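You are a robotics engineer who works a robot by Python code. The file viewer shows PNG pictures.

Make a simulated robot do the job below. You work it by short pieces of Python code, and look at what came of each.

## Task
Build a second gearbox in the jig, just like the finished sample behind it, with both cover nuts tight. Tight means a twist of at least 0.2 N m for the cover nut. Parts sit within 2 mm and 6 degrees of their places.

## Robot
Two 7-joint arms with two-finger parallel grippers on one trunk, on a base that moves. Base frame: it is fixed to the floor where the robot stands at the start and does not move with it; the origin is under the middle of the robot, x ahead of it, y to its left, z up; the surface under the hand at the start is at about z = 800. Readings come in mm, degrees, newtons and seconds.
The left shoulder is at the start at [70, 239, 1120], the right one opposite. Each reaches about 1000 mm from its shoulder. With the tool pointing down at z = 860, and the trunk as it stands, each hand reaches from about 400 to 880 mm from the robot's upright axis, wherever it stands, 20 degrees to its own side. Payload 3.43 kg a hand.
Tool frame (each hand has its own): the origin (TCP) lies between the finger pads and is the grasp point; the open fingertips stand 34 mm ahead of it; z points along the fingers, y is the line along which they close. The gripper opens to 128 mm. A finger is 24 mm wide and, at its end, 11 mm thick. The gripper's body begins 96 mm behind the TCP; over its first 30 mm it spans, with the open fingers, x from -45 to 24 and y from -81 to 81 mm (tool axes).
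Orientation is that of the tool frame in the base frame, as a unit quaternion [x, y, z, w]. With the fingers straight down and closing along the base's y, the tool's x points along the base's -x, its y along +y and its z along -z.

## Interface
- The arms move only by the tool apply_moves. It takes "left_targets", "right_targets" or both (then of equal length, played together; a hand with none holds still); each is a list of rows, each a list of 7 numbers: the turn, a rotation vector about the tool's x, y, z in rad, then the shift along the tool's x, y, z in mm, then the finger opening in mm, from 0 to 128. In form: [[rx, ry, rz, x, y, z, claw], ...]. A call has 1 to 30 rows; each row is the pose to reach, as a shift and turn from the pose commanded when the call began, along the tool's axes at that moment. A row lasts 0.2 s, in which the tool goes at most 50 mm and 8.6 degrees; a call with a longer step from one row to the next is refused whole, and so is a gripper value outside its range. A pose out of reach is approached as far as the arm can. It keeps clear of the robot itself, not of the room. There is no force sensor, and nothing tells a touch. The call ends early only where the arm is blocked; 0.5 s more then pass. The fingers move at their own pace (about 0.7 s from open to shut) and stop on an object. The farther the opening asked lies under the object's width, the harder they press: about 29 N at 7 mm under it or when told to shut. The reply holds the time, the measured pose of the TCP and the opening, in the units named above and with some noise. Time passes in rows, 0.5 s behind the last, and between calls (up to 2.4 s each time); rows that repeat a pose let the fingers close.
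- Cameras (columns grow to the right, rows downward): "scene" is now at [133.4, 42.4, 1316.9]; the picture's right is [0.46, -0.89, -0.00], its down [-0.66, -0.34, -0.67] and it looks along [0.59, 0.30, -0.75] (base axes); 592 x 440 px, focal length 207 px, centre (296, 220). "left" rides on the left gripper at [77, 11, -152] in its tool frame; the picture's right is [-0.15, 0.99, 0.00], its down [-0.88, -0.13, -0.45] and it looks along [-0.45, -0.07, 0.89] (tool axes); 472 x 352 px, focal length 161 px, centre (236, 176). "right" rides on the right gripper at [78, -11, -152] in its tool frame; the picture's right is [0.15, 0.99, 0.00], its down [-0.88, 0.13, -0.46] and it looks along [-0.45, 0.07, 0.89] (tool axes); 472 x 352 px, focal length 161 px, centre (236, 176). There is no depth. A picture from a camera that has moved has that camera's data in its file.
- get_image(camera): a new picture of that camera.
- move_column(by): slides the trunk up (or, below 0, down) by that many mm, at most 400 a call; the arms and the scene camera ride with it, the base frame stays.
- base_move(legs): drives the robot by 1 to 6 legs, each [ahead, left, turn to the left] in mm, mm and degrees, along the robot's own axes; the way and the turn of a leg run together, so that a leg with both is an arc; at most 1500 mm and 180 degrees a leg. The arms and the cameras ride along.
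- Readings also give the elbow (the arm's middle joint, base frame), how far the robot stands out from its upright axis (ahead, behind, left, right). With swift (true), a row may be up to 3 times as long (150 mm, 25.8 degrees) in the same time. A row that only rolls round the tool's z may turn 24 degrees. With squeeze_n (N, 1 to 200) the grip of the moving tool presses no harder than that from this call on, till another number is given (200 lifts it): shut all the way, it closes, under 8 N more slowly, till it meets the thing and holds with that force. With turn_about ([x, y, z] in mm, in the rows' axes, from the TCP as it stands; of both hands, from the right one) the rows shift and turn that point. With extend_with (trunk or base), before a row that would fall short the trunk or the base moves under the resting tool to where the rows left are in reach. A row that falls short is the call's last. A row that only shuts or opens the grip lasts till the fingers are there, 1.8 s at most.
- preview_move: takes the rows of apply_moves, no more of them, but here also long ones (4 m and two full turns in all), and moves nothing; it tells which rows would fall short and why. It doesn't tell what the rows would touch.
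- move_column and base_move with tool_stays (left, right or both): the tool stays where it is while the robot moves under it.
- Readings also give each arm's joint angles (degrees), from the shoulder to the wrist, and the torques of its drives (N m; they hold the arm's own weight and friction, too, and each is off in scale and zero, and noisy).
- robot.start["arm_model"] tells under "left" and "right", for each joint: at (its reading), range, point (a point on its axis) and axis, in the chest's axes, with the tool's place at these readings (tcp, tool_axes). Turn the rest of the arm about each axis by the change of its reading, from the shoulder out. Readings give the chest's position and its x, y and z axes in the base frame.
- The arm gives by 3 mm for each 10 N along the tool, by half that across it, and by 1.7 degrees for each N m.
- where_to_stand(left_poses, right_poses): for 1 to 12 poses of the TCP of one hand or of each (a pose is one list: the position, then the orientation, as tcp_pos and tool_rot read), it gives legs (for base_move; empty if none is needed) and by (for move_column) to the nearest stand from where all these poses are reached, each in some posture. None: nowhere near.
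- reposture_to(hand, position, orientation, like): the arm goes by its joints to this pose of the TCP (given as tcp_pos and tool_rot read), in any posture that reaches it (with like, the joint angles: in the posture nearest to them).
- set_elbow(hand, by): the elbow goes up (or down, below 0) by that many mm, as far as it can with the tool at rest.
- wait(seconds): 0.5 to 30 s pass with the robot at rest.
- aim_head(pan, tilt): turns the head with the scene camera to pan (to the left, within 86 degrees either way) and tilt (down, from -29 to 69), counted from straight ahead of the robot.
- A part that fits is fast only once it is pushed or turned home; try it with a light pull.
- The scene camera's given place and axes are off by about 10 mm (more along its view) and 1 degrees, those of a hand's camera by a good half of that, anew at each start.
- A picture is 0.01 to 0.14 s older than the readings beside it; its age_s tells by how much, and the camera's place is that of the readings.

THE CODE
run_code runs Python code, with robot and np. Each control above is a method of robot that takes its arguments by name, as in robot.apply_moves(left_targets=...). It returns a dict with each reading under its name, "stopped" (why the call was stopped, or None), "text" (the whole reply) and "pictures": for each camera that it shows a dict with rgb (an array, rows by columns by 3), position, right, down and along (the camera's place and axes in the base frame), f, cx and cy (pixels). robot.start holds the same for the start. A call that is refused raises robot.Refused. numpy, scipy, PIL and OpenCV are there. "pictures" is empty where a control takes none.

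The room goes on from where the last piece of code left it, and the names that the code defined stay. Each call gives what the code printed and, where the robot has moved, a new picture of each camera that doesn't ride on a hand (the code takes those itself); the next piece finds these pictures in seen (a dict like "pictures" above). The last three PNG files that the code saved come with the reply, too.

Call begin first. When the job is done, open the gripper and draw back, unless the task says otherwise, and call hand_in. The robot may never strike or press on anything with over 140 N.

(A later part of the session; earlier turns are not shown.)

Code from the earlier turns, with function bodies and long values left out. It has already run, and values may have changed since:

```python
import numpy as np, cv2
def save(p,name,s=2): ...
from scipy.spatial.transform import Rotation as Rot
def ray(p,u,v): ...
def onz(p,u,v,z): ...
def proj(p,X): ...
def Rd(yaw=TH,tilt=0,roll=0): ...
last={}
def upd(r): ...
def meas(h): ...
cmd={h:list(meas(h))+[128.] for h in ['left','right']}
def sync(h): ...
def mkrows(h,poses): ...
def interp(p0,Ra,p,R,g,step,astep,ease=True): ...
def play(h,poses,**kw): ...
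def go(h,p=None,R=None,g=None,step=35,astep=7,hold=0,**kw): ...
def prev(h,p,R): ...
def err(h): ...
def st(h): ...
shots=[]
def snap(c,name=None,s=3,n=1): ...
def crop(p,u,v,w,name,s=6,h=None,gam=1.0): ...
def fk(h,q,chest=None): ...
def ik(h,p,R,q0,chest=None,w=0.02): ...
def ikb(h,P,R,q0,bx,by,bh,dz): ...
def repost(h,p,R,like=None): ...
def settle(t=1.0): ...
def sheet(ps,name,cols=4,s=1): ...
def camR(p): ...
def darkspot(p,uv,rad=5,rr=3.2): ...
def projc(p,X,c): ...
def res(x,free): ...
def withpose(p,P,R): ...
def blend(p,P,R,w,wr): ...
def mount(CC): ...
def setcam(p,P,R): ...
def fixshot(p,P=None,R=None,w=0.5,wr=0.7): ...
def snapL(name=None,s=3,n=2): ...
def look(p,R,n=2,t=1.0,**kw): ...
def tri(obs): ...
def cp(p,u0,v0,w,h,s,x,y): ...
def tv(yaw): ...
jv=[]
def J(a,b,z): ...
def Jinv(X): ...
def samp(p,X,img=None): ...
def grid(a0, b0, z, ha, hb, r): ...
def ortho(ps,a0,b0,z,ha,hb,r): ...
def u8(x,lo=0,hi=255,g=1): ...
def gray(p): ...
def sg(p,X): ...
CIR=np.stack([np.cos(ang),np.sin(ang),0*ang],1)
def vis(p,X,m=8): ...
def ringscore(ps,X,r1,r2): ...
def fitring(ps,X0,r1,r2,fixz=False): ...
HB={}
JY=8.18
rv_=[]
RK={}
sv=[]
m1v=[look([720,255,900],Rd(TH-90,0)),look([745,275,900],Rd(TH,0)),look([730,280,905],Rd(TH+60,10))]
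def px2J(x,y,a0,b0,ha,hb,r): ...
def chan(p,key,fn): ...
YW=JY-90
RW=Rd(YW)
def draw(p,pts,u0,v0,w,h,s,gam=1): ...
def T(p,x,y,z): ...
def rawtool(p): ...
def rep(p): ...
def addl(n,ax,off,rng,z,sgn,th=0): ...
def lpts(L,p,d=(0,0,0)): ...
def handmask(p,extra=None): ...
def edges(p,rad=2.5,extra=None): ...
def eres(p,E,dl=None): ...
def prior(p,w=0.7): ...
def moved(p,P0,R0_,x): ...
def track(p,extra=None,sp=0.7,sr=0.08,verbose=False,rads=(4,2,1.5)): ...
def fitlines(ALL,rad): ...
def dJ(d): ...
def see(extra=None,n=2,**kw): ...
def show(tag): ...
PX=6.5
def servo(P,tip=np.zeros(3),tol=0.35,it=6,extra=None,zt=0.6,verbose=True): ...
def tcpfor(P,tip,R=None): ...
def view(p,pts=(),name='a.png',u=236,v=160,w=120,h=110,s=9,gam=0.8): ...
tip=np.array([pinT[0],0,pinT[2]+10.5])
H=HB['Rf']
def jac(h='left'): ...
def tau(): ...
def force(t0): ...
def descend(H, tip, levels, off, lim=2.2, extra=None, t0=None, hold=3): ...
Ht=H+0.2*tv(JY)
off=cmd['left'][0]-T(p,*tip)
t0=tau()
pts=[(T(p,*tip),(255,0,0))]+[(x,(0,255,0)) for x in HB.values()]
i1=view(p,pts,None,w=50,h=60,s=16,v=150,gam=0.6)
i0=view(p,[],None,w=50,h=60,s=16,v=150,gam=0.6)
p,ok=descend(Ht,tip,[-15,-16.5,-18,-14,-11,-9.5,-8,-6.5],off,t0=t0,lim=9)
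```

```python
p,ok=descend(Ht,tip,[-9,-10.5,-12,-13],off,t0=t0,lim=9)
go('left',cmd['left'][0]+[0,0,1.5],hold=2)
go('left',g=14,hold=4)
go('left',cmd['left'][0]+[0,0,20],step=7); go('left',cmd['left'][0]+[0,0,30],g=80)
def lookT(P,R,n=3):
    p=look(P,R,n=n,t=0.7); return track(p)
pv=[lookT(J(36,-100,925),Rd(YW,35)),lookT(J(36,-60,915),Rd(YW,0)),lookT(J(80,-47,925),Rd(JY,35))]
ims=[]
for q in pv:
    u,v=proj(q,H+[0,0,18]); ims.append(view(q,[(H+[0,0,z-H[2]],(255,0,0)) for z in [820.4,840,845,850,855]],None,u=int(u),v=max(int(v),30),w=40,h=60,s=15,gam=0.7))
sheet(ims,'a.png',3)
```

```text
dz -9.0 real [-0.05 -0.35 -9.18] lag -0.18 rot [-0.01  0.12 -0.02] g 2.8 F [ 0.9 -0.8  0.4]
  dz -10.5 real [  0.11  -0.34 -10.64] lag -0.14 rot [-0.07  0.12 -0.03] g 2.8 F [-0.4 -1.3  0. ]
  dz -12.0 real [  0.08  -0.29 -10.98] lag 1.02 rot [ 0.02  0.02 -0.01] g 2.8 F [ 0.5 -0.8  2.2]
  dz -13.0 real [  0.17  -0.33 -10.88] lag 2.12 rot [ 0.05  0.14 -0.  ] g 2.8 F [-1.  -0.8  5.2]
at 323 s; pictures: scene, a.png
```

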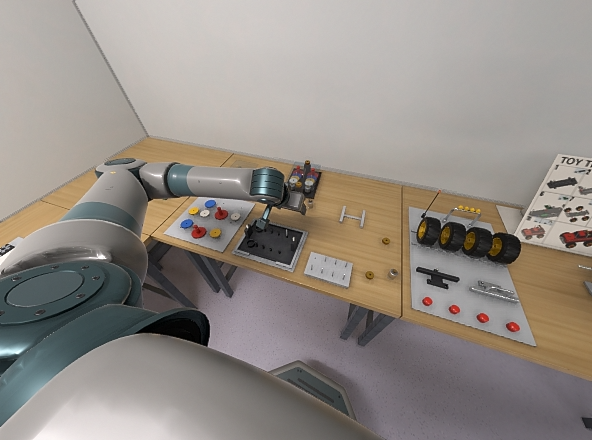

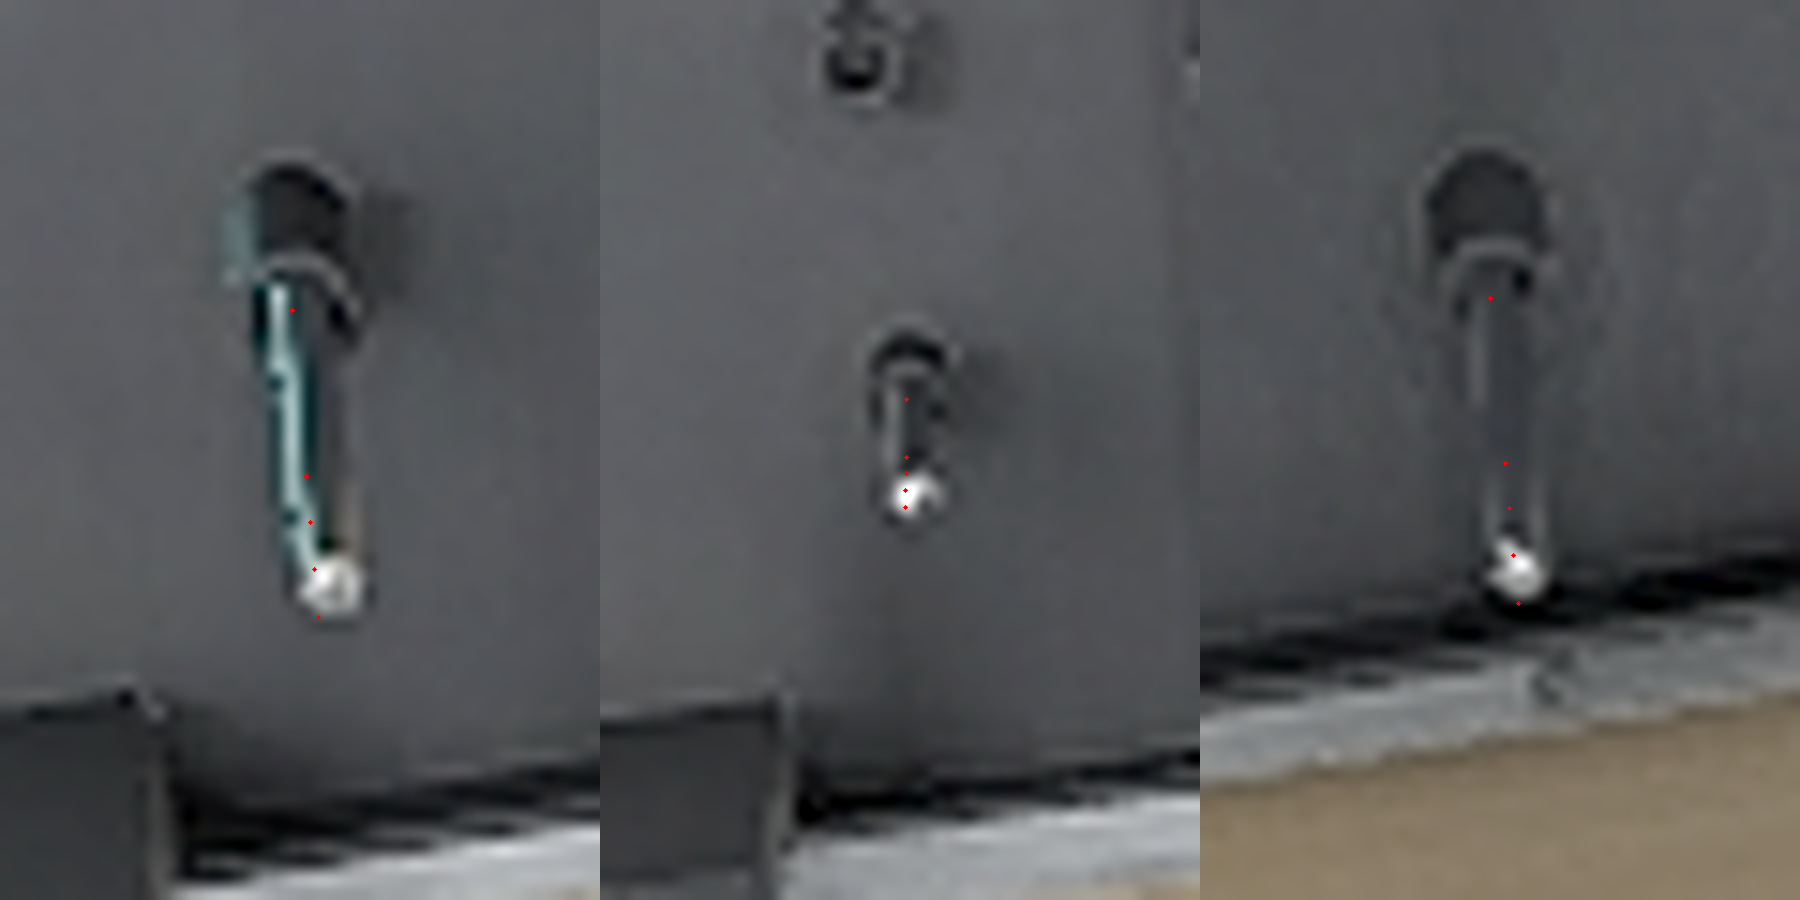

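```python
go('left',J(20,-60,945),Rd(JY-45,10)); go('left',J(0,-100,945),RW)
def brightspot(p,X,rad=3):
    im=p['rgb'].astype(float).min(2); u,v=proj(p,X)-0.5
    yy,xx=np.mgrid[0:352,0:472]; c=np.array([u,v])
    for it in range(4):
        r2=np.hypot(xx-c[0],yy-c[1]); bg=np.median(im[(r2>rad)&(r2<rad+2)])
        w=np.clip(np.minimum(im-bg-15,60),0,None)*(r2<=rad)
        if w.sum()==0: return None
        c=np.array([(w*xx).sum(),(w*yy).sum()])/w.sum()
    return c+0.5
def pintop(ps,X,rad=3):
    for it in range(2):
        ob=[(p,*c) for p in ps if vis(p,X) for c in [brightspot(p,X,rad)] if c is not None]
        X,r=tri(ob)
    return X,r
X,r=pintop(pv,H+[0,0,31]); print(Jinv(X),r)
for x,y in [(82,261),(262,249)]:
    a,b=px2J(x,y,369,-5,115,70,0.4); X,r=pintop(sv,J(a,b,845.5)); print(Jinv(X),r)
# table height from wood texture / table seam; jig plate side view
def consist(ps,a,b,ha,hb,zs):
    out=[]
    for z in zs:
        X=grid(a,b,z,ha,hb,0.7); L=[]
        for p in ps:
            o,m=samp(p,X); 
            if m.all() and not handmask(p)[np.clip(proj(p,X)[...,1].astype(int),0,351),np.clip(proj(p,X)[...,0].astype(int),0,471)].any():
                g=o.mean(2); g=cv2.GaussianBlur(g,(0,0),1)-cv2.GaussianBlur(g,(0,0),5); L.append(g/g.std())
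        out.append((z,len(L),round(float(np.mean(L,0).var()),3)))
    return out
print(consist(jv+rv_,-42,-133,35,8,np.arange(796,805,1.)))
print(consist(sv+m1v,240,10,15,30,np.arange(796,805,1.)))
q=pv[0]; crop(q,236,100,240,'a.png',6,h=200,gam=0.7);
```

```text
[ 36.84 -47.13 850.97] [[-0.3, -0.2], [0.1, 0.0], [-0.1, 0.2]]
[379.56  32.18 844.71] [[-0.5, 0.5], [-0.1, 0.5], [-0.2, -0.2], [0.2, 0.0], [0.4, -0.8], [0.3, -0.2], [0.4, 0.1]]
[384.06 -40.2  844.68] [[-0.2, 0.4], [0.1, 0.3], [-0.2, -0.2], [0.7, -0.6], [0.4, -0.1], [0.1, -0.3], [0.3, 0.1]]
[(np.float64(796.0), 14, 0.28), (np.float64(797.0), 13, 0.309), (np.float64(798.0), 12, 0.315), (np.float64(799.0), 12, 0.327), (np.float64(800.0), 12, 0.333), (np.float64(801.0), 12, 0.344), (np.float64(802.0), 12, 0.379), (np.float64(803.0), 12, 0.378), (np.float64(804.0), 12, 0.358)]
[(np.float64(796.0), 6, 0.389), (np.float64(797.0), 6, 0.424), (np.float64(798.0), 6, 0.459), (np.float64(799.0), 6, 0.495), (np.float64(800.0), 6, 0.526), (np.float64(801.0), 6, 0.539), (np.float64(802.0), 6, 0.526), (np.float64(803.0), 6, 0.494), (np.float64(804.0), 6, 0.456)]
at 327 s; pictures: scene, a.png
```

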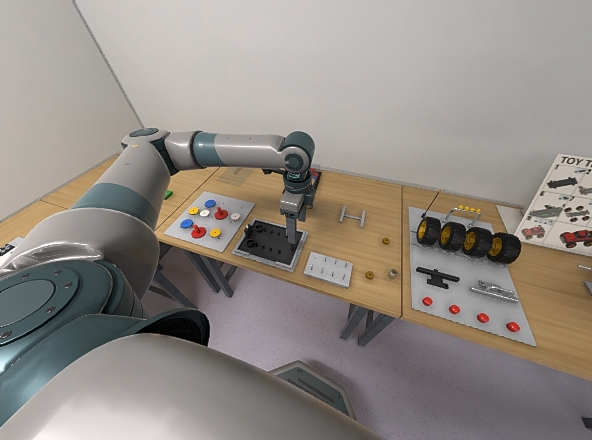

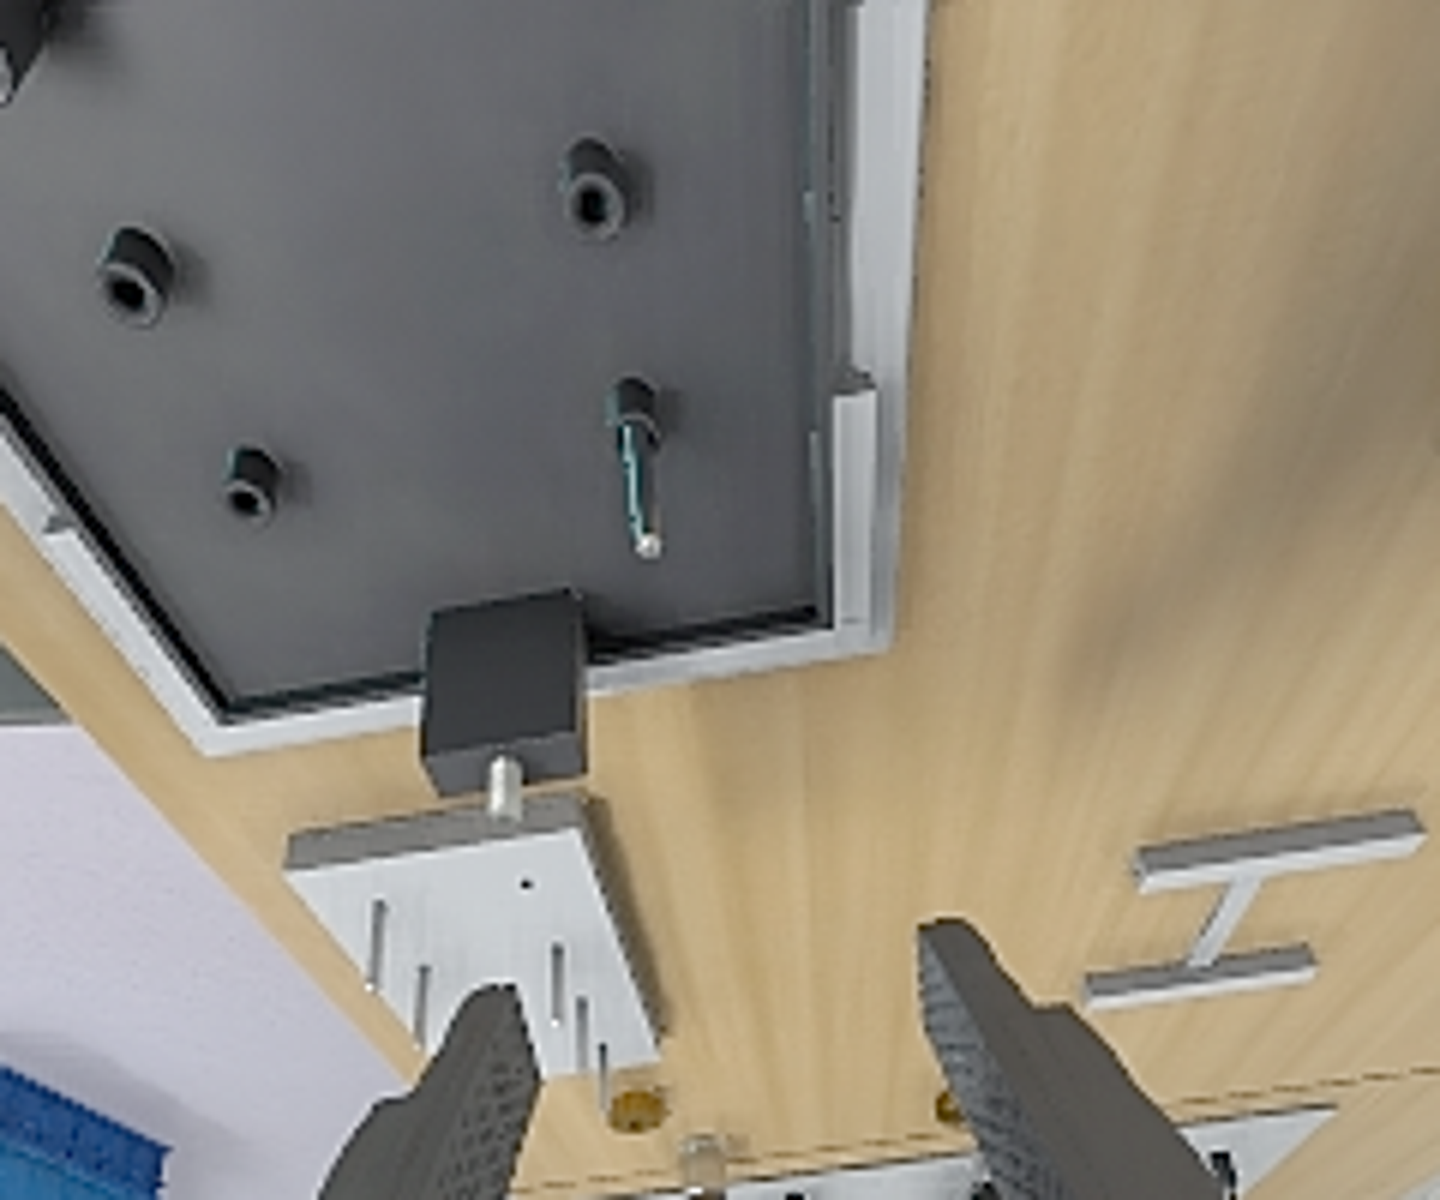

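```python
def up(z=945,step=25): 
    c=cmd['left'][0]; go('left',[c[0],c[1],max(z,c[2])],step=step)
def pick_pin(key):
    X=RK[key]; tip=[PX,0,34]
    go('left',tcpfor([X[0],X[1],905],tip,RW),RW,g=18)
    go('left',tcpfor([X[0],X[1],852],tip),step=20,hold=2)
    go('left',tcpfor([X[0],X[1],831],tip),step=8,hold=4)
    p=servo([X[0],X[1],831],tip,tol=0.45,zt=0.9,verbose=False)
    go('left',g=0,hold=5); pg=see(); g=last['left_gripper_width']
    go('left',cmd['left'][0]+[0,0,8],step=2); go('left',cmd['left'][0]+[0,0,16],step=4,hold=4)
    p=see(n=3); Xh,sc=fitring([p],X,1.9,3.3,fixz=True); bias=Xh-X
    pinT=pg['Rt'].T@(X+0.5*(bias+np.array(-0.6*tv(JY+90)+0.4*tv(JY)))-pg['P'])
    tip=np.array([pinT[0],0,pinT[2]+10.5])
    print('picked',key,'g',g,last['left_gripper_width'],'bias',dJ(bias),'score %.2f'%sc,'pinT',pinT)
    im=view(p,[(T(p,*tip),(255,0,0)),(X,(0,255,0))],None,w=36,h=44,s=12,v=152)
    assert 2<last['left_gripper_width']<4.5 and sc>0.5
    up(); return tip,im
def place_pin(k,tip):
    H=HB[k]
    go('left',tcpfor([H[0],H[1],885],tip)); go('left',tcpfor(H+[0,0,14],tip),step=15,hold=4)
    p=see(); print('hole',k,dJ(fitring([p],H,1.9,3.4,fixz=True)[0]-H))
    im=view(p,[(T(p,*tip),(255,0,0)),(H,(0,255,0))],None,w=36,h=44,s=12,v=152,gam=0.6)
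    offs=[cmd['left'][0]-T(p,*tip)]
    Ht=H+0.1*tv(JY)
    for dz in [9,6,4,2.5]:
        go('left',Ht+[0,0,dz]+np.mean(offs[-3:],0),step=4,hold=4); p=see(n=1); offs.append(cmd['left'][0]-T(p,*tip))
    off=np.mean(offs[-3:],0); t0=tau(); print('  hover',dJ(T(p,*tip)-Ht))
    bot=810.9-H[2]
    p,ok=descend(Ht,tip,[0.5,-1.5,-3.5]+list(np.arange(-6.5,bot+1,-3)),off,t0=t0,lim=2.0)
    if not ok: print('BLOCKED EARLY'); return False,im
    p,ok=descend(Ht,tip,[bot-1.5,bot-3.5],off,t0=t0,lim=5)
    zt=T(p,*tip)[2]; print('  tip z',zt)
    if abs(zt-810.9)>1.2: return False,im
    go('left',cmd['left'][0]+[0,0,2.5],hold=2); go('left',g=14,hold=4)
    go('left',cmd['left'][0]+[0,0,20],step=7); up()
    return True,im
tip,i1=pick_pin((1,0))
ok,i2=place_pin('Rn',tip); print(ok)
sheet([i1,i2],'a.png',2)
```

```text
picked (1, 0) g 2.4 2.4 bias [ 0.27 -1.32  0.  ] score 0.79 pinT [ 6.35 -0.3  50.57]
hole Rn [-0.18  0.12  0.  ]
  hover [0.62 0.28 2.29]
  dz 0.5 real [-0.36  0.19  0.87] lag 0.37 rot [0.04 0.12 0.06] g 2.4 F [ 0.6 -0.2  1.6]
  dz -1.5 real [-0.02 -0.27 -1.21] lag 0.29 rot [-0.03  0.08  0.06] g 2.4 F [ 1.3 -0.9  2.6]
  dz -3.5 real [-0.1  -0.29 -2.96] lag 0.54 rot [-0.01  0.    0.08] g 2.4 F [ 1.4 -1.   2.3]
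  dz -6.5 real [ 0.09 -0.2  -5.66] lag 0.84 rot [-0.04  0.15  0.07] g 2.4 F [-0.4 -1.4  2.2]
  dz -10.9 real [ 0.01 -0.28 -9.12] lag 1.81 rot [-0.02  0.14  0.1 ] g 2.4 F [ 0.7 -0.5  3. ]
  dz -12.9 real [-0.01 -0.26 -9.19] lag 3.74 rot [0.07 0.07 0.09] g 2.4 F [ 0.7 -0.   6.7]
  tip z 811.1410931620569
True
at 360 s; pictures: scene, a.png
```

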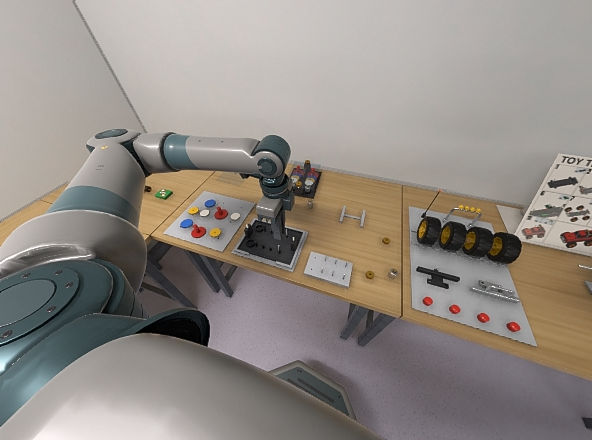

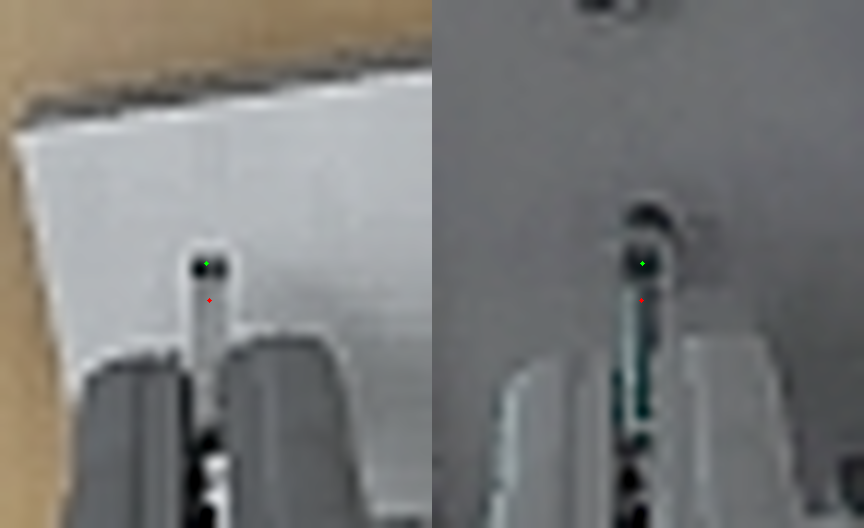

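```python
ims=[]
for key,k in [((0,1),'Bf'),((1,1),'Bn')]:
    tip,i1=pick_pin(key); ok,i2=place_pin(k,tip); print(k,ok); ims+=[i1,i2]
    if not ok: break
sheet(ims,'a.png',4)
```

```text
picked (0, 1) g 2.7 2.7 bias [ 0.68 -0.56  0.  ] score 0.65 pinT [ 5.38  0.79 50.41]
hole Bf [-0.28 -0.07  0.  ]
  hover [-0.87  0.04  2.09]
  dz 0.5 real [-0.29  0.3   0.6 ] lag 0.10 rot [0.08 0.11 0.08] g 2.7 F [-0.1 -0.7  1.4]
  dz -1.5 real [-0.15 -0.25 -1.96] lag -0.46 rot [ 0.05 -0.05  0.08] g 2.7 F [ 1.5 -2.   0.6]
  dz -3.5 real [ 0.06 -0.15 -3.62] lag -0.12 rot [-0.04  0.09  0.11] g 2.7 F [-0.3 -2.3  0.5]
  dz -6.5 real [-0.03 -0.18 -7.35] lag -0.85 rot [0.05 0.01 0.12] g 2.7 F [ 1.  -1.3  0. ]
  dz -11.0 real [-0.06 -0.19 -9.4 ] lag 1.61 rot [0.07 0.02 0.13] g 2.7 F [ 0.8 -0.4  4.8]
  dz -13.0 real [-0.02 -0.15 -9.63] lag 3.38 rot [ 0.04 -0.01  0.1 ] g 2.7 F [ 0.8 -1.7  8.3]
  tip z 810.7843680087128
Bf True
picked (1, 1) g 2.7 2.7 bias [ 0.52 -0.47  0.  ] score 1.21 pinT [ 5.61 -0.14 49.79]
hole Bn [-0.31  0.12  0.  ]
  hover [ 0.68 -0.27  2.38]
  dz 0.5 real [0.24 0.01 0.56] lag 0.06 rot [0.1  0.16 0.07] g 2.7 F [-0.1  0.1 -0.1]
  dz -1.5 real [-0.03  0.24 -1.19] lag 0.31 rot [0.06 0.11 0.07] g 2.7 F [ 0.6 -0.2  1.2]
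  dz -3.5 real [-0.07  0.02 -4.17] lag -0.67 rot [0.14 0.06 0.07] g 2.7 F [0.7 0.7 1. ]
  dz -6.5 real [-0.06 -0.22 -5.96] lag 0.54 rot [0.13 0.11 0.05] g 2.7 F [0.6 0.8 0.4]
  dz -11.0 real [-0.04 -0.37 -9.21] lag 1.77 rot [-0.13 -0.05  0.04] g 2.7 F [0.2 0.2 4.1]
  dz -13.0 real [ 0.02 -0.37 -9.29] lag 3.69 rot [-0.06 -0.09  0.06] g 2.7 F [-0.5  0.7 10. ]
  tip z 811.0907191670171
Bn True
at 420 s; pictures: scene, a.png
```

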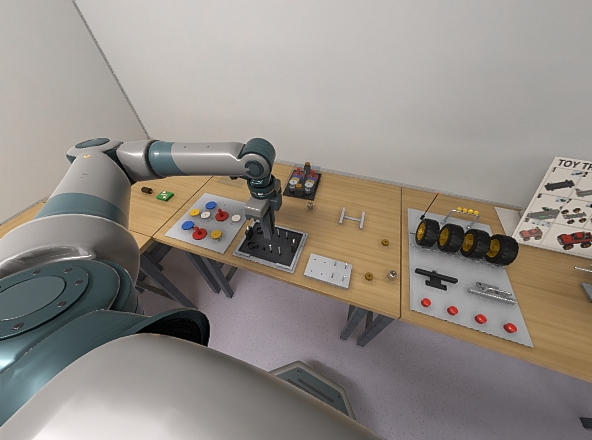

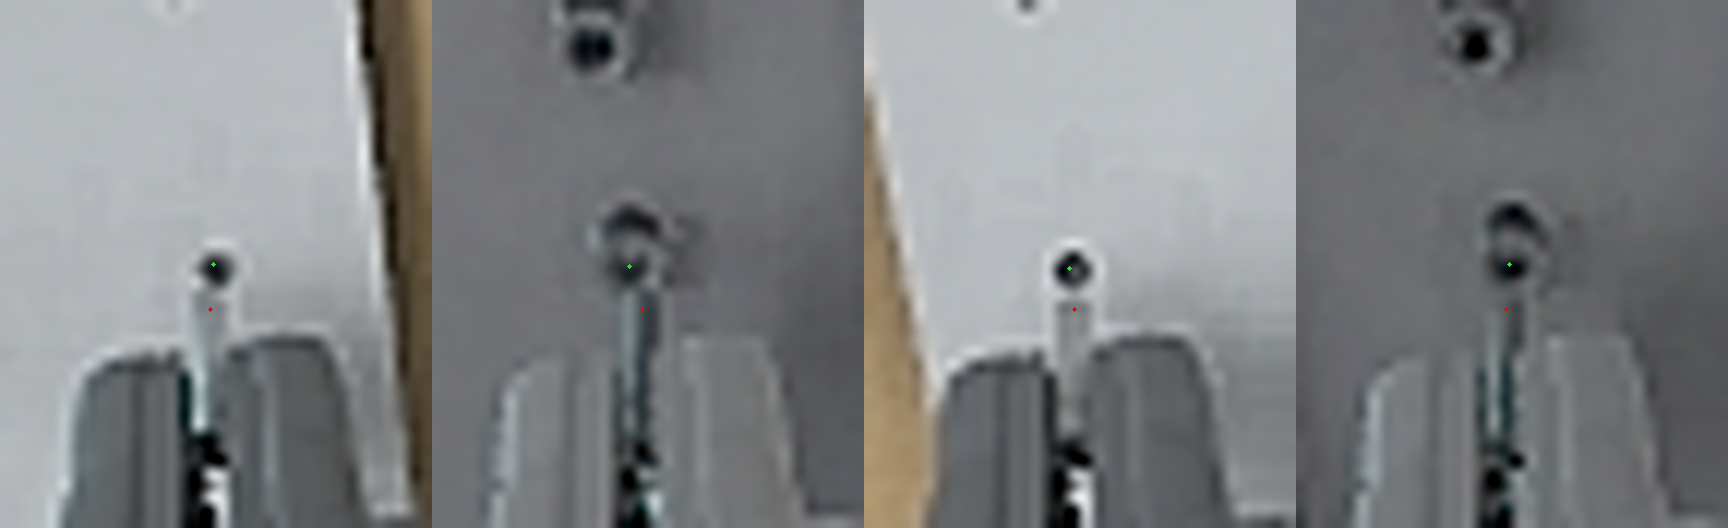

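```python
ims=[]
for key,k in [((0,2),'Yf'),((1,2),'Yn')]:
    tip,i1=pick_pin(key); ok,i2=place_pin(k,tip); print(k,ok); ims+=[i1,i2]
    if not ok: break
sheet(ims,'a.png',4)
```

```text
picked (0, 2) g 2.6 2.6 bias [ 0.43 -0.05  0.  ] score 1.12 pinT [ 6.04  0.37 49.58]
hole Yf [-0.29 -0.43  0.  ]
  hover [0.12 0.17 1.71]
  dz 0.5 real [-0.01 -0.42 -0.2 ] lag -0.70 rot [ 0.07 -0.02  0.04] g 2.6 F [ 0.4 -0.2 -0.4]
  dz -1.5 real [-0.11 -0.08 -1.89] lag -0.39 rot [ 0.02 -0.08  0.04] g 2.6 F [ 1.2 -0.7  0.8]
  dz -3.5 real [-0.18 -0.06 -3.82] lag -0.32 rot [ 0.01 -0.18  0.04] g 2.6 F [ 1.6 -0.9  1.4]
  dz -6.5 real [-0.23 -0.06 -6.6 ] lag -0.10 rot [ 0.05 -0.14  0.05] g 2.6 F [ 2.  -1.1  0.9]
  dz -9.5 real [-0.2  -0.04 -9.46] lag 0.04 rot [ 0.05 -0.13  0.02] g 2.6 F [ 1.9 -1.2  1.1]
  dz -12.5 real [ -0.25  -0.05 -12.22] lag 0.28 rot [ 0.04 -0.19  0.02] g 2.6 F [ 1.3 -1.3  2.3]
  dz -17.4 real [ -0.18   0.   -15.74] lag 1.67 rot [ 0.06 -0.16  0.03] g 2.6 F [ 1.4 -0.5  6.9]
  dz -19.4 real [ -0.1    0.02 -15.99] lag 3.42 rot [ 0.13 -0.12  0.04] g 2.6 F [ 0.4  0.2 10.7]
  tip z 810.8197965391698
Yf True
picked (1, 2) g 2.6 2.6 bias [ 0.11 -0.26  0.  ] score 0.66 pinT [ 5.9  -0.04 50.24]
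hole Yn [-0.09 -0.85  0.  ]
  hover [-0.38  0.32  1.9 ]
  dz 0.5 real [ 0.25 -0.1   1.14] lag 0.64 rot [ 0.04 -0.02 -0.01] g 2.6 F [-0.2 -1.   2.1]
  dz -1.5 real [ 0.11 -0.31 -1.59] lag -0.09 rot [-0.03 -0.02 -0.01] g 2.6 F [ 0.6 -1.5  0.9]
  dz -3.5 real [ 0.26 -0.3  -3.11] lag 0.39 rot [-0.07  0.05  0.02] g 2.6 F [-0.8 -2.1  1.1]
  dz -6.5 real [ 0.37 -0.31 -6.61] lag -0.11 rot [-0.09  0.05  0.04] g 2.6 F [-1.9 -2.2  2.2]
  dz -9.5 real [  0.24  -0.29 -10.37] lag -0.87 rot [0.06 0.02 0.02] g 2.6 F [-0.  -1.2  0.5]
  dz -12.5 real [  0.04  -0.34 -13.06] lag -0.56 rot [ 0.08 -0.02  0.01] g 2.6 F [ 0.8 -1.6  1.3]
  dz -17.6 real [  0.18  -0.29 -15.56] lag 2.00 rot [ 0.1  -0.04  0.03] g 2.6 F [-0.1 -0.9  6.7]
  dz -19.6 real [  0.4   -0.27 -15.8 ] lag 3.77 rot [0.27 0.14 0.07] g 2.6 F [-2.4  0.5 11.1]
  tip z 811.1679649433357
Yn True
at 490 s; pictures: scene, a.png
```

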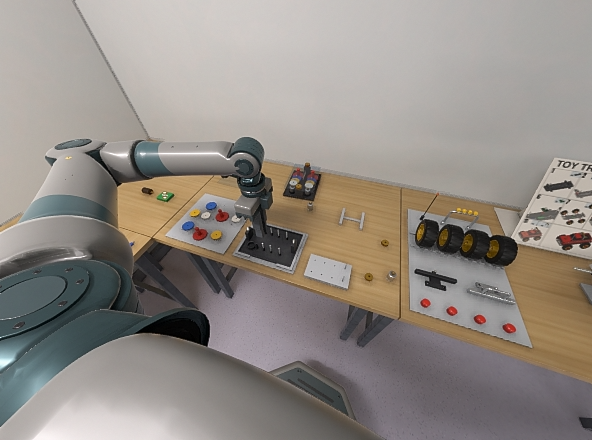

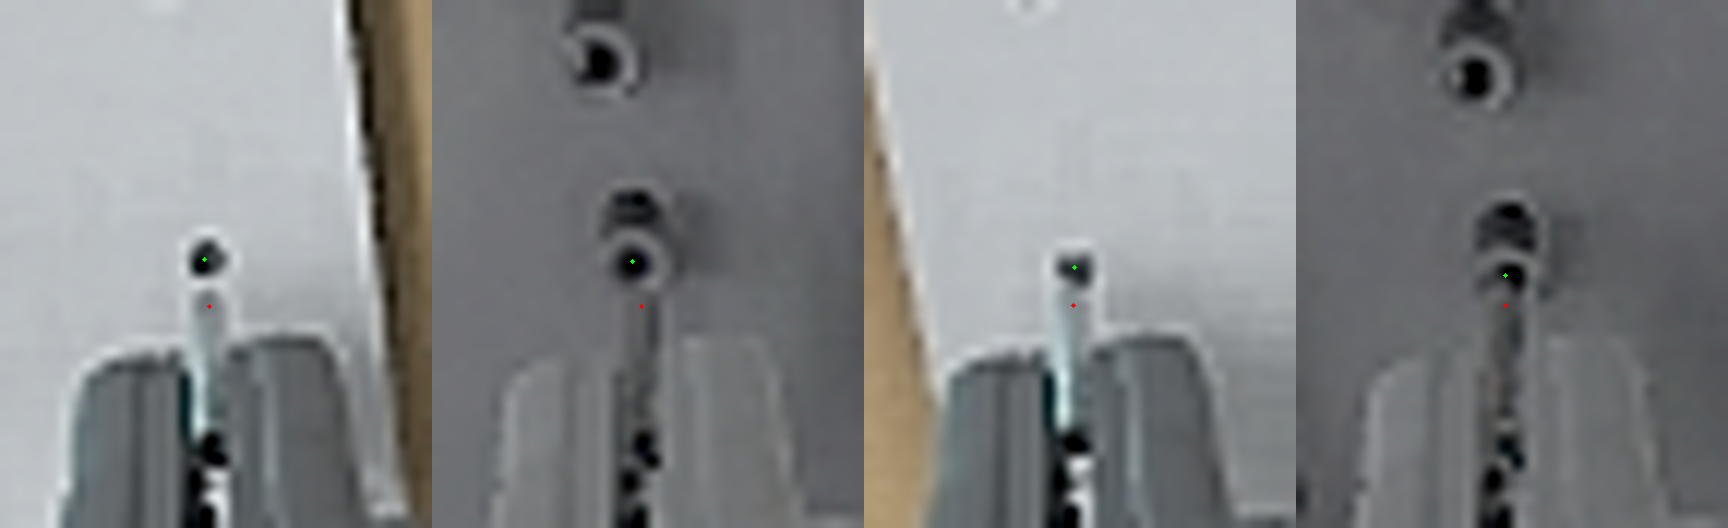

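```python
ims=[]
for key,k in [((0,3),'Wf'),((1,3),'Wn')]:
    tip,i1=pick_pin(key); ok,i2=place_pin(k,tip); print(k,ok); ims+=[i1,i2]
    if not ok: break
sheet(ims,'a.png',4)
```

```text
picked (0, 3) g 2.4 2.4 bias [ 0.06 -0.17  0.  ] score 0.77 pinT [ 6.56  0.23 49.8 ]
hole Wf [-0.27 -0.05  0.  ]
  hover [-0.08 -0.23  2.02]
  dz 0.5 real [0.12 0.63 0.63] lag 0.13 rot [ 0.01 -0.02  0.02] g 2.4 F [-0.3 -0.2  0.9]
  dz -1.5 real [ 0.06 -0.05 -1.06] lag 0.44 rot [ 0.02 -0.03  0.06] g 2.4 F [ 0.5 -0.6  0.1]
  dz -3.5 real [ 0.26  0.   -2.73] lag 0.77 rot [-0.14  0.06  0.02] g 2.4 F [-1.  -1.6  0.6]
  dz -6.5 real [ 0.13  0.03 -5.35] lag 1.15 rot [-0.04 -0.07  0.01] g 2.4 F [ 0.8 -1.8  0. ]
  dz -9.5 real [ 0.01 -0.05 -8.41] lag 1.09 rot [-0.08 -0.1   0.03] g 2.4 F [ 0.9 -1.5  1.8]
  dz -12.5 real [ -0.12  -0.08 -11.28] lag 1.22 rot [-0.02 -0.09  0.07] g 2.4 F [ 1.8 -1.5  0.7]
  dz -15.5 real [ -0.1   -0.08 -15.37] lag 0.13 rot [-0.08 -0.08  0.05] g 2.4 F [ 1.6 -1.7  0.7]
  dz -18.5 real [ -0.1   -0.1  -18.05] lag 0.45 rot [-0.07 -0.1   0.  ] g 2.4 F [ 1.8 -1.6  0.8]
  dz -21.5 real [ -0.17  -0.25 -22.03] lag -0.53 rot [0.05 0.01 0.04] g 2.4 F [ 0.8 -0.1 -0.7]
  dz -24.2 real [ -0.11  -0.19 -22.53] lag 1.68 rot [ 0.09 -0.04  0.08] g 2.4 F [0.5 0.5 3.1]
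  dz -26.2 real [ -0.08  -0.21 -22.6 ] lag 3.62 rot [ 0.09 -0.1   0.04] g 2.4 F [ 0.2 -0.   7.8]
  tip z 811.0219703428843
Wf True
picked (1, 3) g 2.9 2.9 bias [0.26 0.2  0.  ] score 1.20 pinT [ 6.57  0.63 50.52]
hole Wn [ 0.06 -0.07  0.  ]
  hover [-0.04  0.53  2.31]
  dz 0.5 real [-0.04 -0.01  0.47] lag -0.03 rot [0.05 0.1  0.04] g 2.9 F [ 0.1  0.1 -0.1]
  dz -1.5 real [-0.01  0.11 -1.33] lag 0.17 rot [ 0.04 -0.04  0.02] g 2.9 F [ 1.2 -0.8  1.5]
  dz -3.5 real [-0.01  0.14 -2.91] lag 0.59 rot [-0.05 -0.04  0.04] g 2.9 F [ 1.3 -1.3  1.1]
  dz -6.5 real [-0.05  0.18 -6.44] lag 0.06 rot [-0.07 -0.01  0.01] g 2.9 F [ 1.5 -1.3  0.7]
  dz -9.5 real [-0.05  0.16 -9.28] lag 0.22 rot [-0.1  -0.01  0.02] g 2.9 F [ 1.6 -1.4  1.3]
  dz -12.5 real [ -0.07   0.17 -11.78] lag 0.72 rot [-0.11 -0.02  0.01] g 2.9 F [ 1.8 -1.5  1.6]
  dz -15.5 real [ -0.06   0.17 -15.4 ] lag 0.10 rot [-0.08 -0.01  0.02] g 2.9 F [ 2.  -1.3  2.1]
  dz -18.5 real [ -0.05   0.19 -17.96] lag 0.54 rot [-0.05 -0.01  0.01] g 2.9 F [ 1.5 -1.6  1.3]
  dz -21.5 real [ -0.04   0.2  -20.54] lag 0.96 rot [-0.04  0.01  0.02] g 2.9 F [ 2.1 -1.5  0.2]
  dz -24.2 real [ -0.06   0.19 -22.54] lag 1.70 rot [0.01 0.   0.01] g 2.9 F [ 2.  -1.6  2.1]
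  dz -26.2 real [ -0.09   0.21 -22.7 ] lag 3.54 rot [ 0.08 -0.09  0.02] g 2.9 F [ 1.6 -0.9  6.8]
  tip z 810.9443463773157
Wn True
at 561 s; pictures: scene, a.png
```

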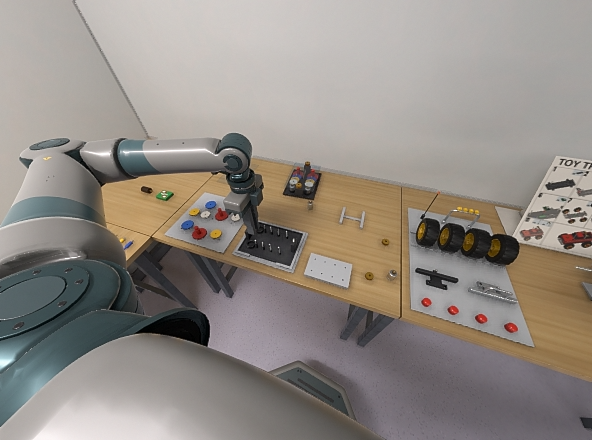

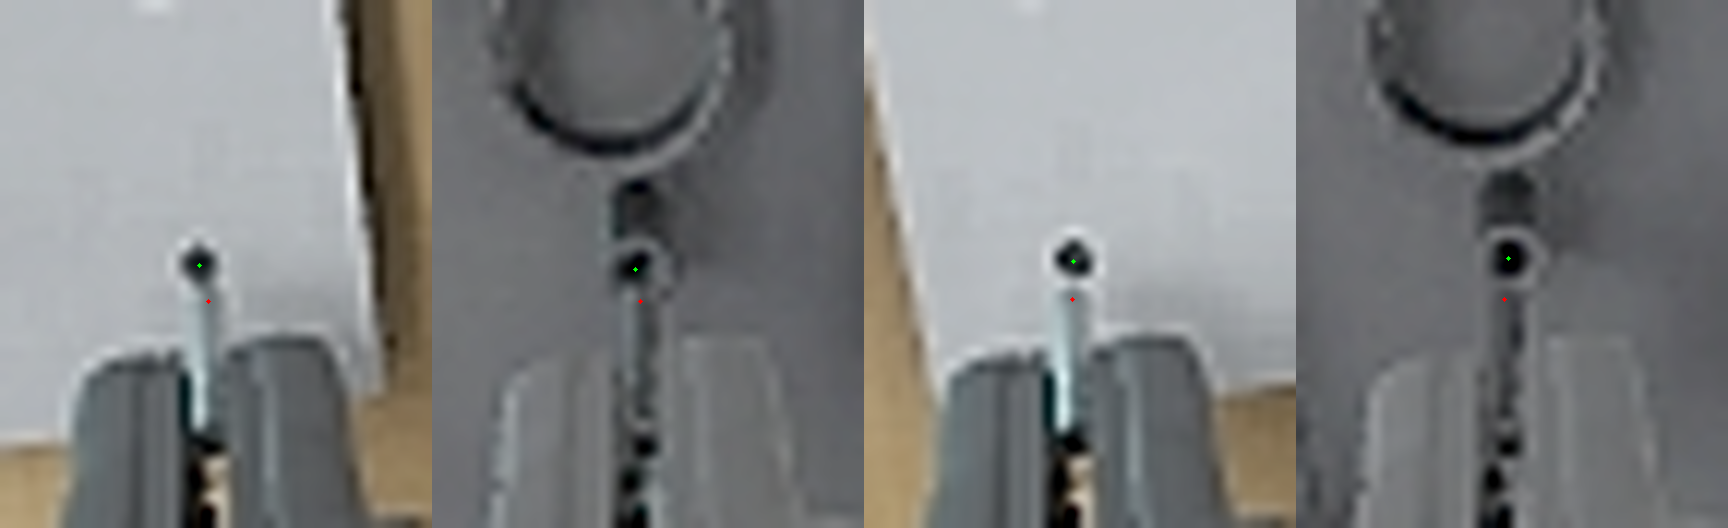

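```python
go('left',g=100)
pv=[lookT(J(0,-60,925),Rd(YW,25)),lookT(J(0,-20,915),Rd(YW,0)),lookT(J(50,0,925),Rd(JY,25)),lookT(J(45,0,915),Rd(JY,0)),lookT(J(0,50,925),Rd(JY+80,15))]
go('left',J(20,0,945),Rd(JY,0))
PT={}
for k,X in HB.items():
    if k[0]=='M': continue
    PT[k],r=pintop(pv,np.array([X[0],X[1],851])); print(k,Jinv(PT[k]),dJ(PT[k]-X)[:2],np.abs(r).max())
sheet([u8(ortho(pv,0,0,851,55,95,0.2),20,240,0.8)],'a.png',1)
M1=onz(m1v[0],236,130,828)
zs=[800,824,827,830,833,836]
print(Jinv(np.array([718,273,0])))
sheet([u8(ortho(m1v+[sv[4],sv[5]],229,-89,z,22,22,0.14),20,240,1) for z in zs],'b.png',6)
ims=[]
for q in m1v+[sv[4],sv[5],shots[2]]:
    u,v=proj(q,J(229,-89,820)); ims.append(view(q,[],None,u=int(u),v=max(int(v),30),w=60,h=60,s=5,gam=1))
sheet(ims,'c.png',6)
```

```text
Rf [ 35.76 -46.35 851.37] [-0.46  0.82] 0.6
Bf [ 36.02 -13.82 851.32] [-0.19  0.28] 0.5
Yf [ 35.98  14.32 850.89] [-0.33  0.39] 0.6
Wf [ 36.54  40.27 850.07] [0.3  0.11] 0.6
Rn [-36.55 -46.85 851.23] [-0.2   0.35] 0.3
Bn [-36.3  -13.88 851.3 ] [-0.01  0.22] 0.6
Yn [-36.2  14.5 851.3] [0.04 0.4 ] 0.5
Wn [-36.3   40.49 850.95] [-0.08  0.31] 0.7
[228.58 -89.55   0.  ]
at 579 s; pictures: scene, a.png, b.png, c.png
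```

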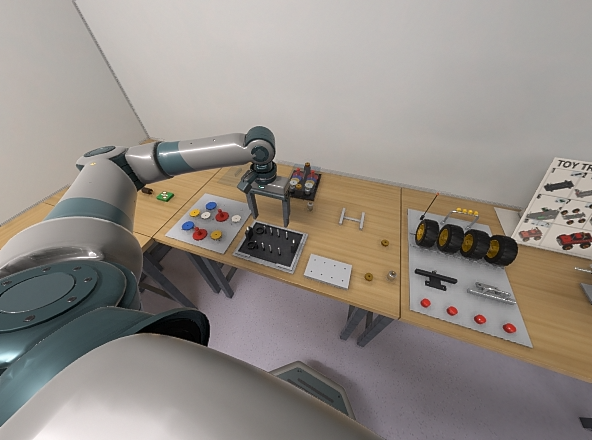

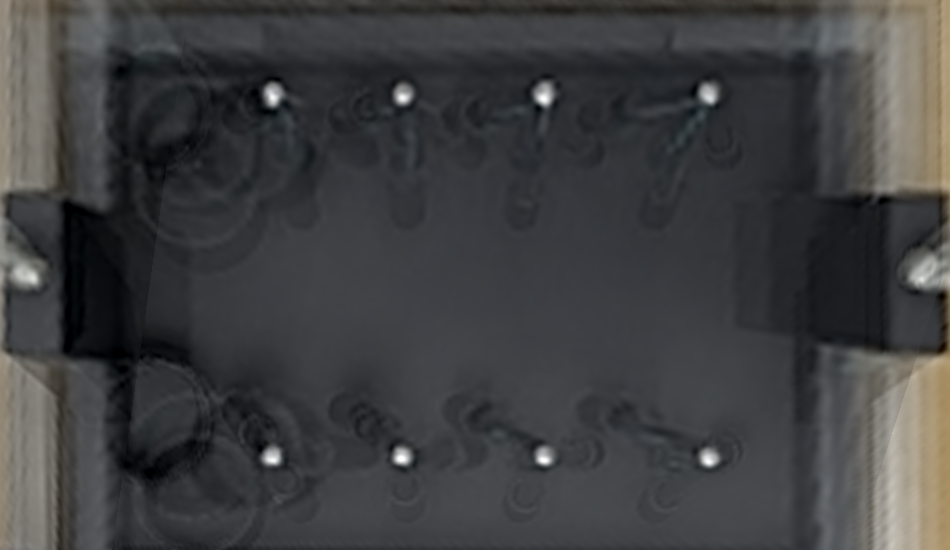

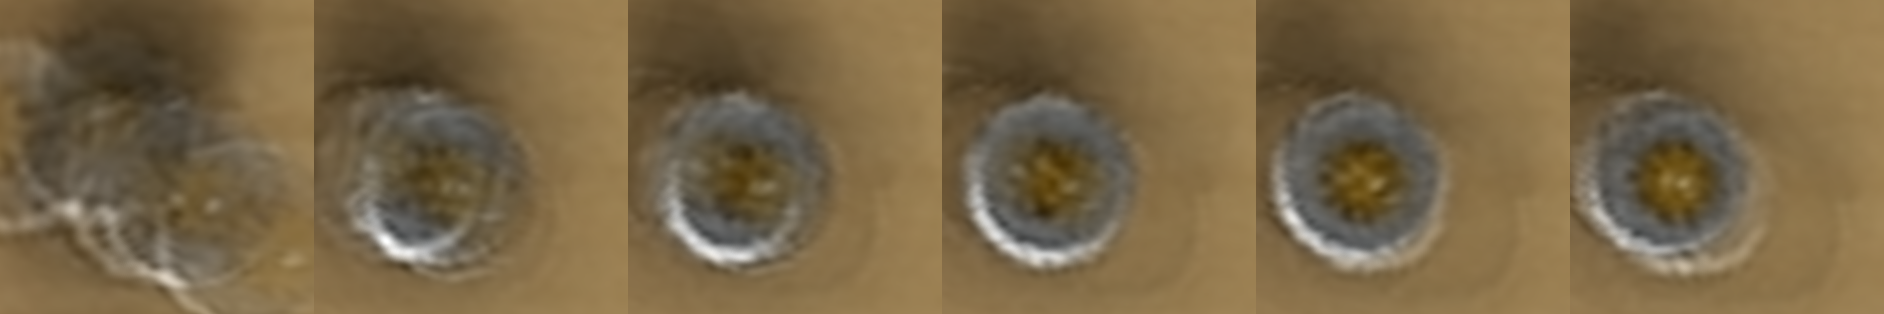

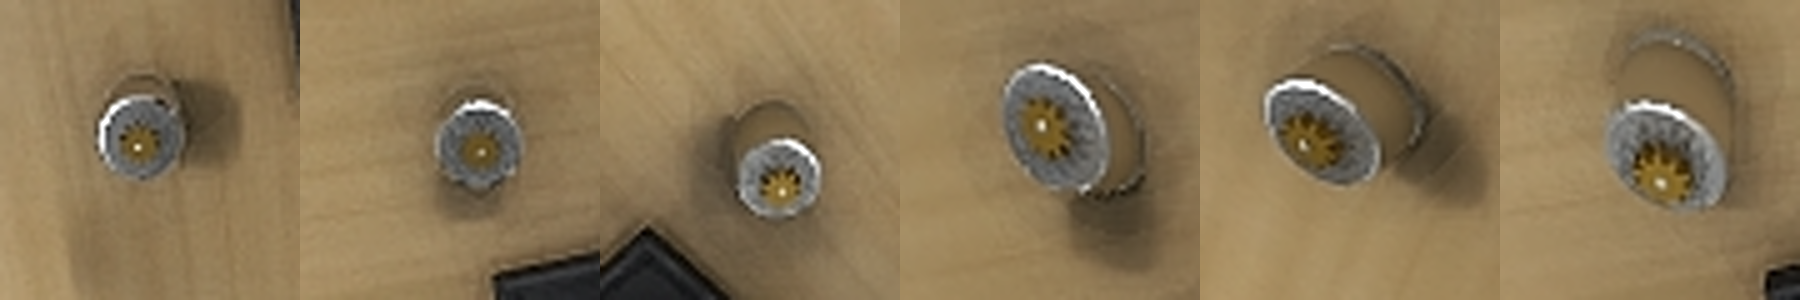

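```python
def cgrey(p): return chan(p,'g',lambda im:(im[...,2]+10)/(im[...,0]+10))
X,sc=fitring([cgrey(q) for q in m1v+[sv[4],sv[5]]],J(225.7,-82.1,830.5),13.2,10.8); print(Jinv(X),sc); MO1=X
RJ=Rd(JY)
go('left',[MO1[0],MO1[1],945],RJ,g=50)
p=look([MO1[0],MO1[1],885],RJ,step=20)
X,sc=fitring([cgrey(p)],MO1,13.2,10.8,fixz=True); print(dJ(X-MO1),sc)
p=look([MO1[0],MO1[1],848.5],RJ,step=10,n=3)
X,sc=fitring([cgrey(p)],MO1,13.2,10.8,fixz=True); print(dJ(X-MO1),sc,'in tool',p['Rt'].T@(X-p['P']))
view(p,[(x,(0,255,0)) for x in X+12*CIR],'a.png',w=110,h=100,s=9);
```

```text
[225.62 -81.87 830.57] 0.2383057769284631
[1.19 1.52 0.  ] 0.2648656897373105
[0.94 0.99 0.  ] 0.271205698281354 in tool [-1.3   1.42 17.43]
at 586 s; pictures: scene, a.png
```

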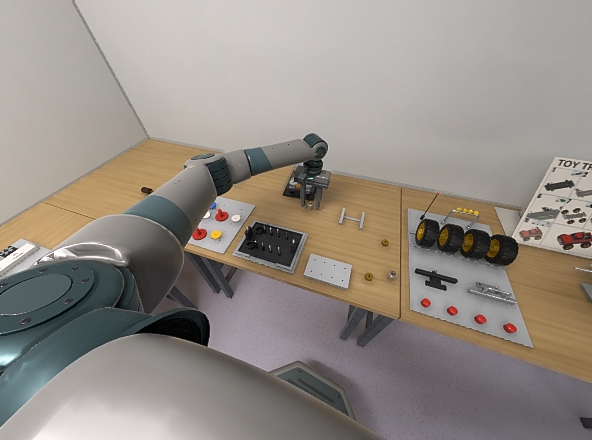

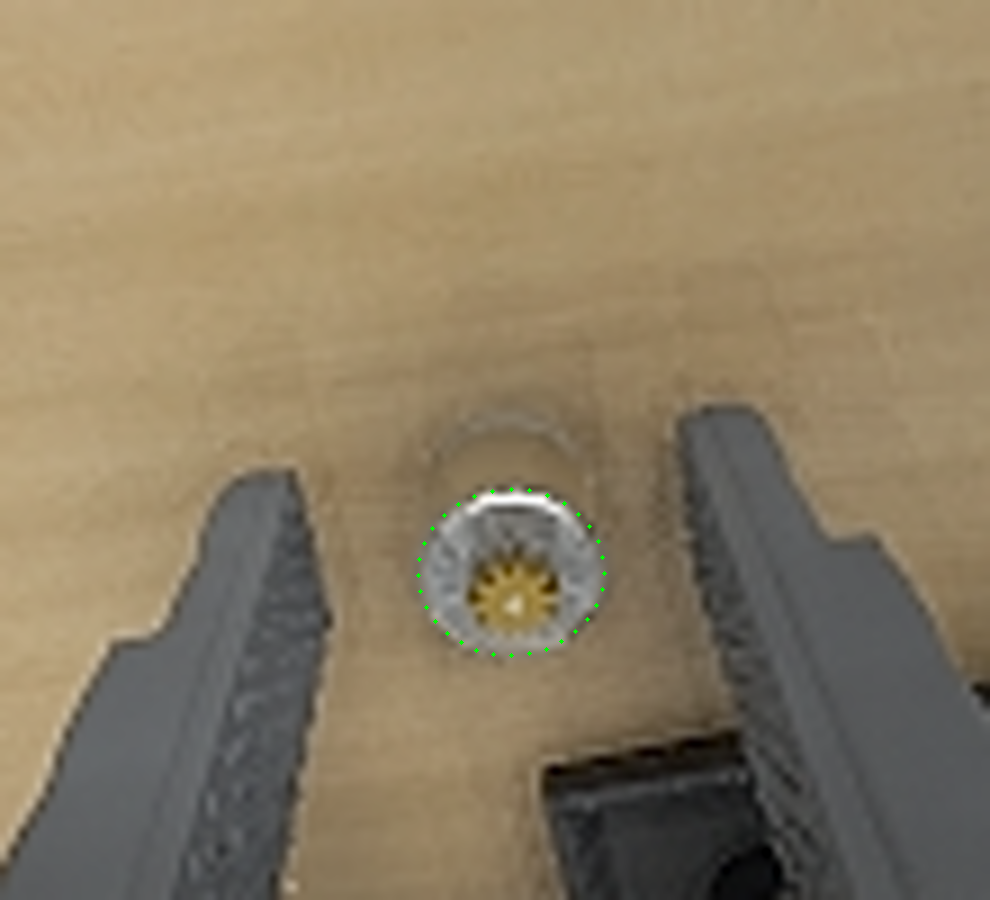

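```python
def intool(p,X): return p['Rt'].T@(np.asarray(X)-p['P'])
e=intool(p,X); go('left',cmd['left'][0]+RJ@np.array([e[0],e[1],0]),g=34,hold=4)
p=snapL(); X,sc=fitring([cgrey(p)],MO1,13.2,10.8,fixz=True); print(intool(p,X))
go('left',g=28,hold=1); go('left',g=0,hold=5); st('left')
p=snapL(); X,sc=fitring([cgrey(p)],MO1,13.2,10.8,fixz=True); capT=intool(p,X); print(capT)
go('left',cmd['left'][0]+[0,0,15],step=5); up(945); st('left')
p=snapL(n=3); X,sc=fitring([cgrey(p)],T(p,*capT),13.2,10.8,fixz=True); print(intool(p,X))
i1=view(p,[(x,(0,255,0)) for x in X+12*CIR]+[(x,(255,0,0)) for x in X-[0,0,30]+12*CIR],None,w=70,h=70,s=12)
H=HB['Mf']; mb=np.array([capT[0],0,capT[2]+30])
go('left',tcpfor([H[0],H[1],897],mb,RW),RW,hold=3)
go('left',tcpfor(H+[0,0,30],mb,RW),step=15,hold=4)
p=see(n=3,verbose=True); X=T(p,*capT)
print('socket',dJ(fitring([p],HB['Mn'],12.3,14.2,fixz=True)[0]-HB['Mn']))
i2=view(p,[(x,(0,255,0)) for x in X+12*CIR]+[(x,(255,0,0)) for x in X-[0,0,30]+12*CIR]+[(x,(0,0,255)) for x in H+13*CIR],None,w=70,h=70,s=12,gam=0.6)
sheet([i1,i2],'a.png',2)
```

```text
[ 0.8  -0.48 17.25]
left p [715.  281.8 847.2] err [-0.07  0.03 -1.3 ] [-0.01  0.11 -0.03] g 22.6 q [68.7, 34.1, -73.6, 72.1, 72.0, -88.3, 43.9] t 589.1
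[ 0.25 -0.02 17.4 ]
left p [714.5 281.9 945. ] err [-0.57  0.13  0.  ] [-0.01  0.11 -0.03] g 22.6 q [76.1, 35.9, -72.0, 76.5, 76.7, -96.6, 46.2] t 591.5
[ 0.11  0.58 17.4 ]
277 P-cmd [ 0.38  1.29 -0.88] rot [ 0.02 -0.13 -0.11] dprior [ 0.72  0.46 -0.92] sd [0.17 0.18 0.29] n 151 med 0.20
socket [-0.37 -0.28  0.  ]
at 597 s; pictures: scene, a.png
```

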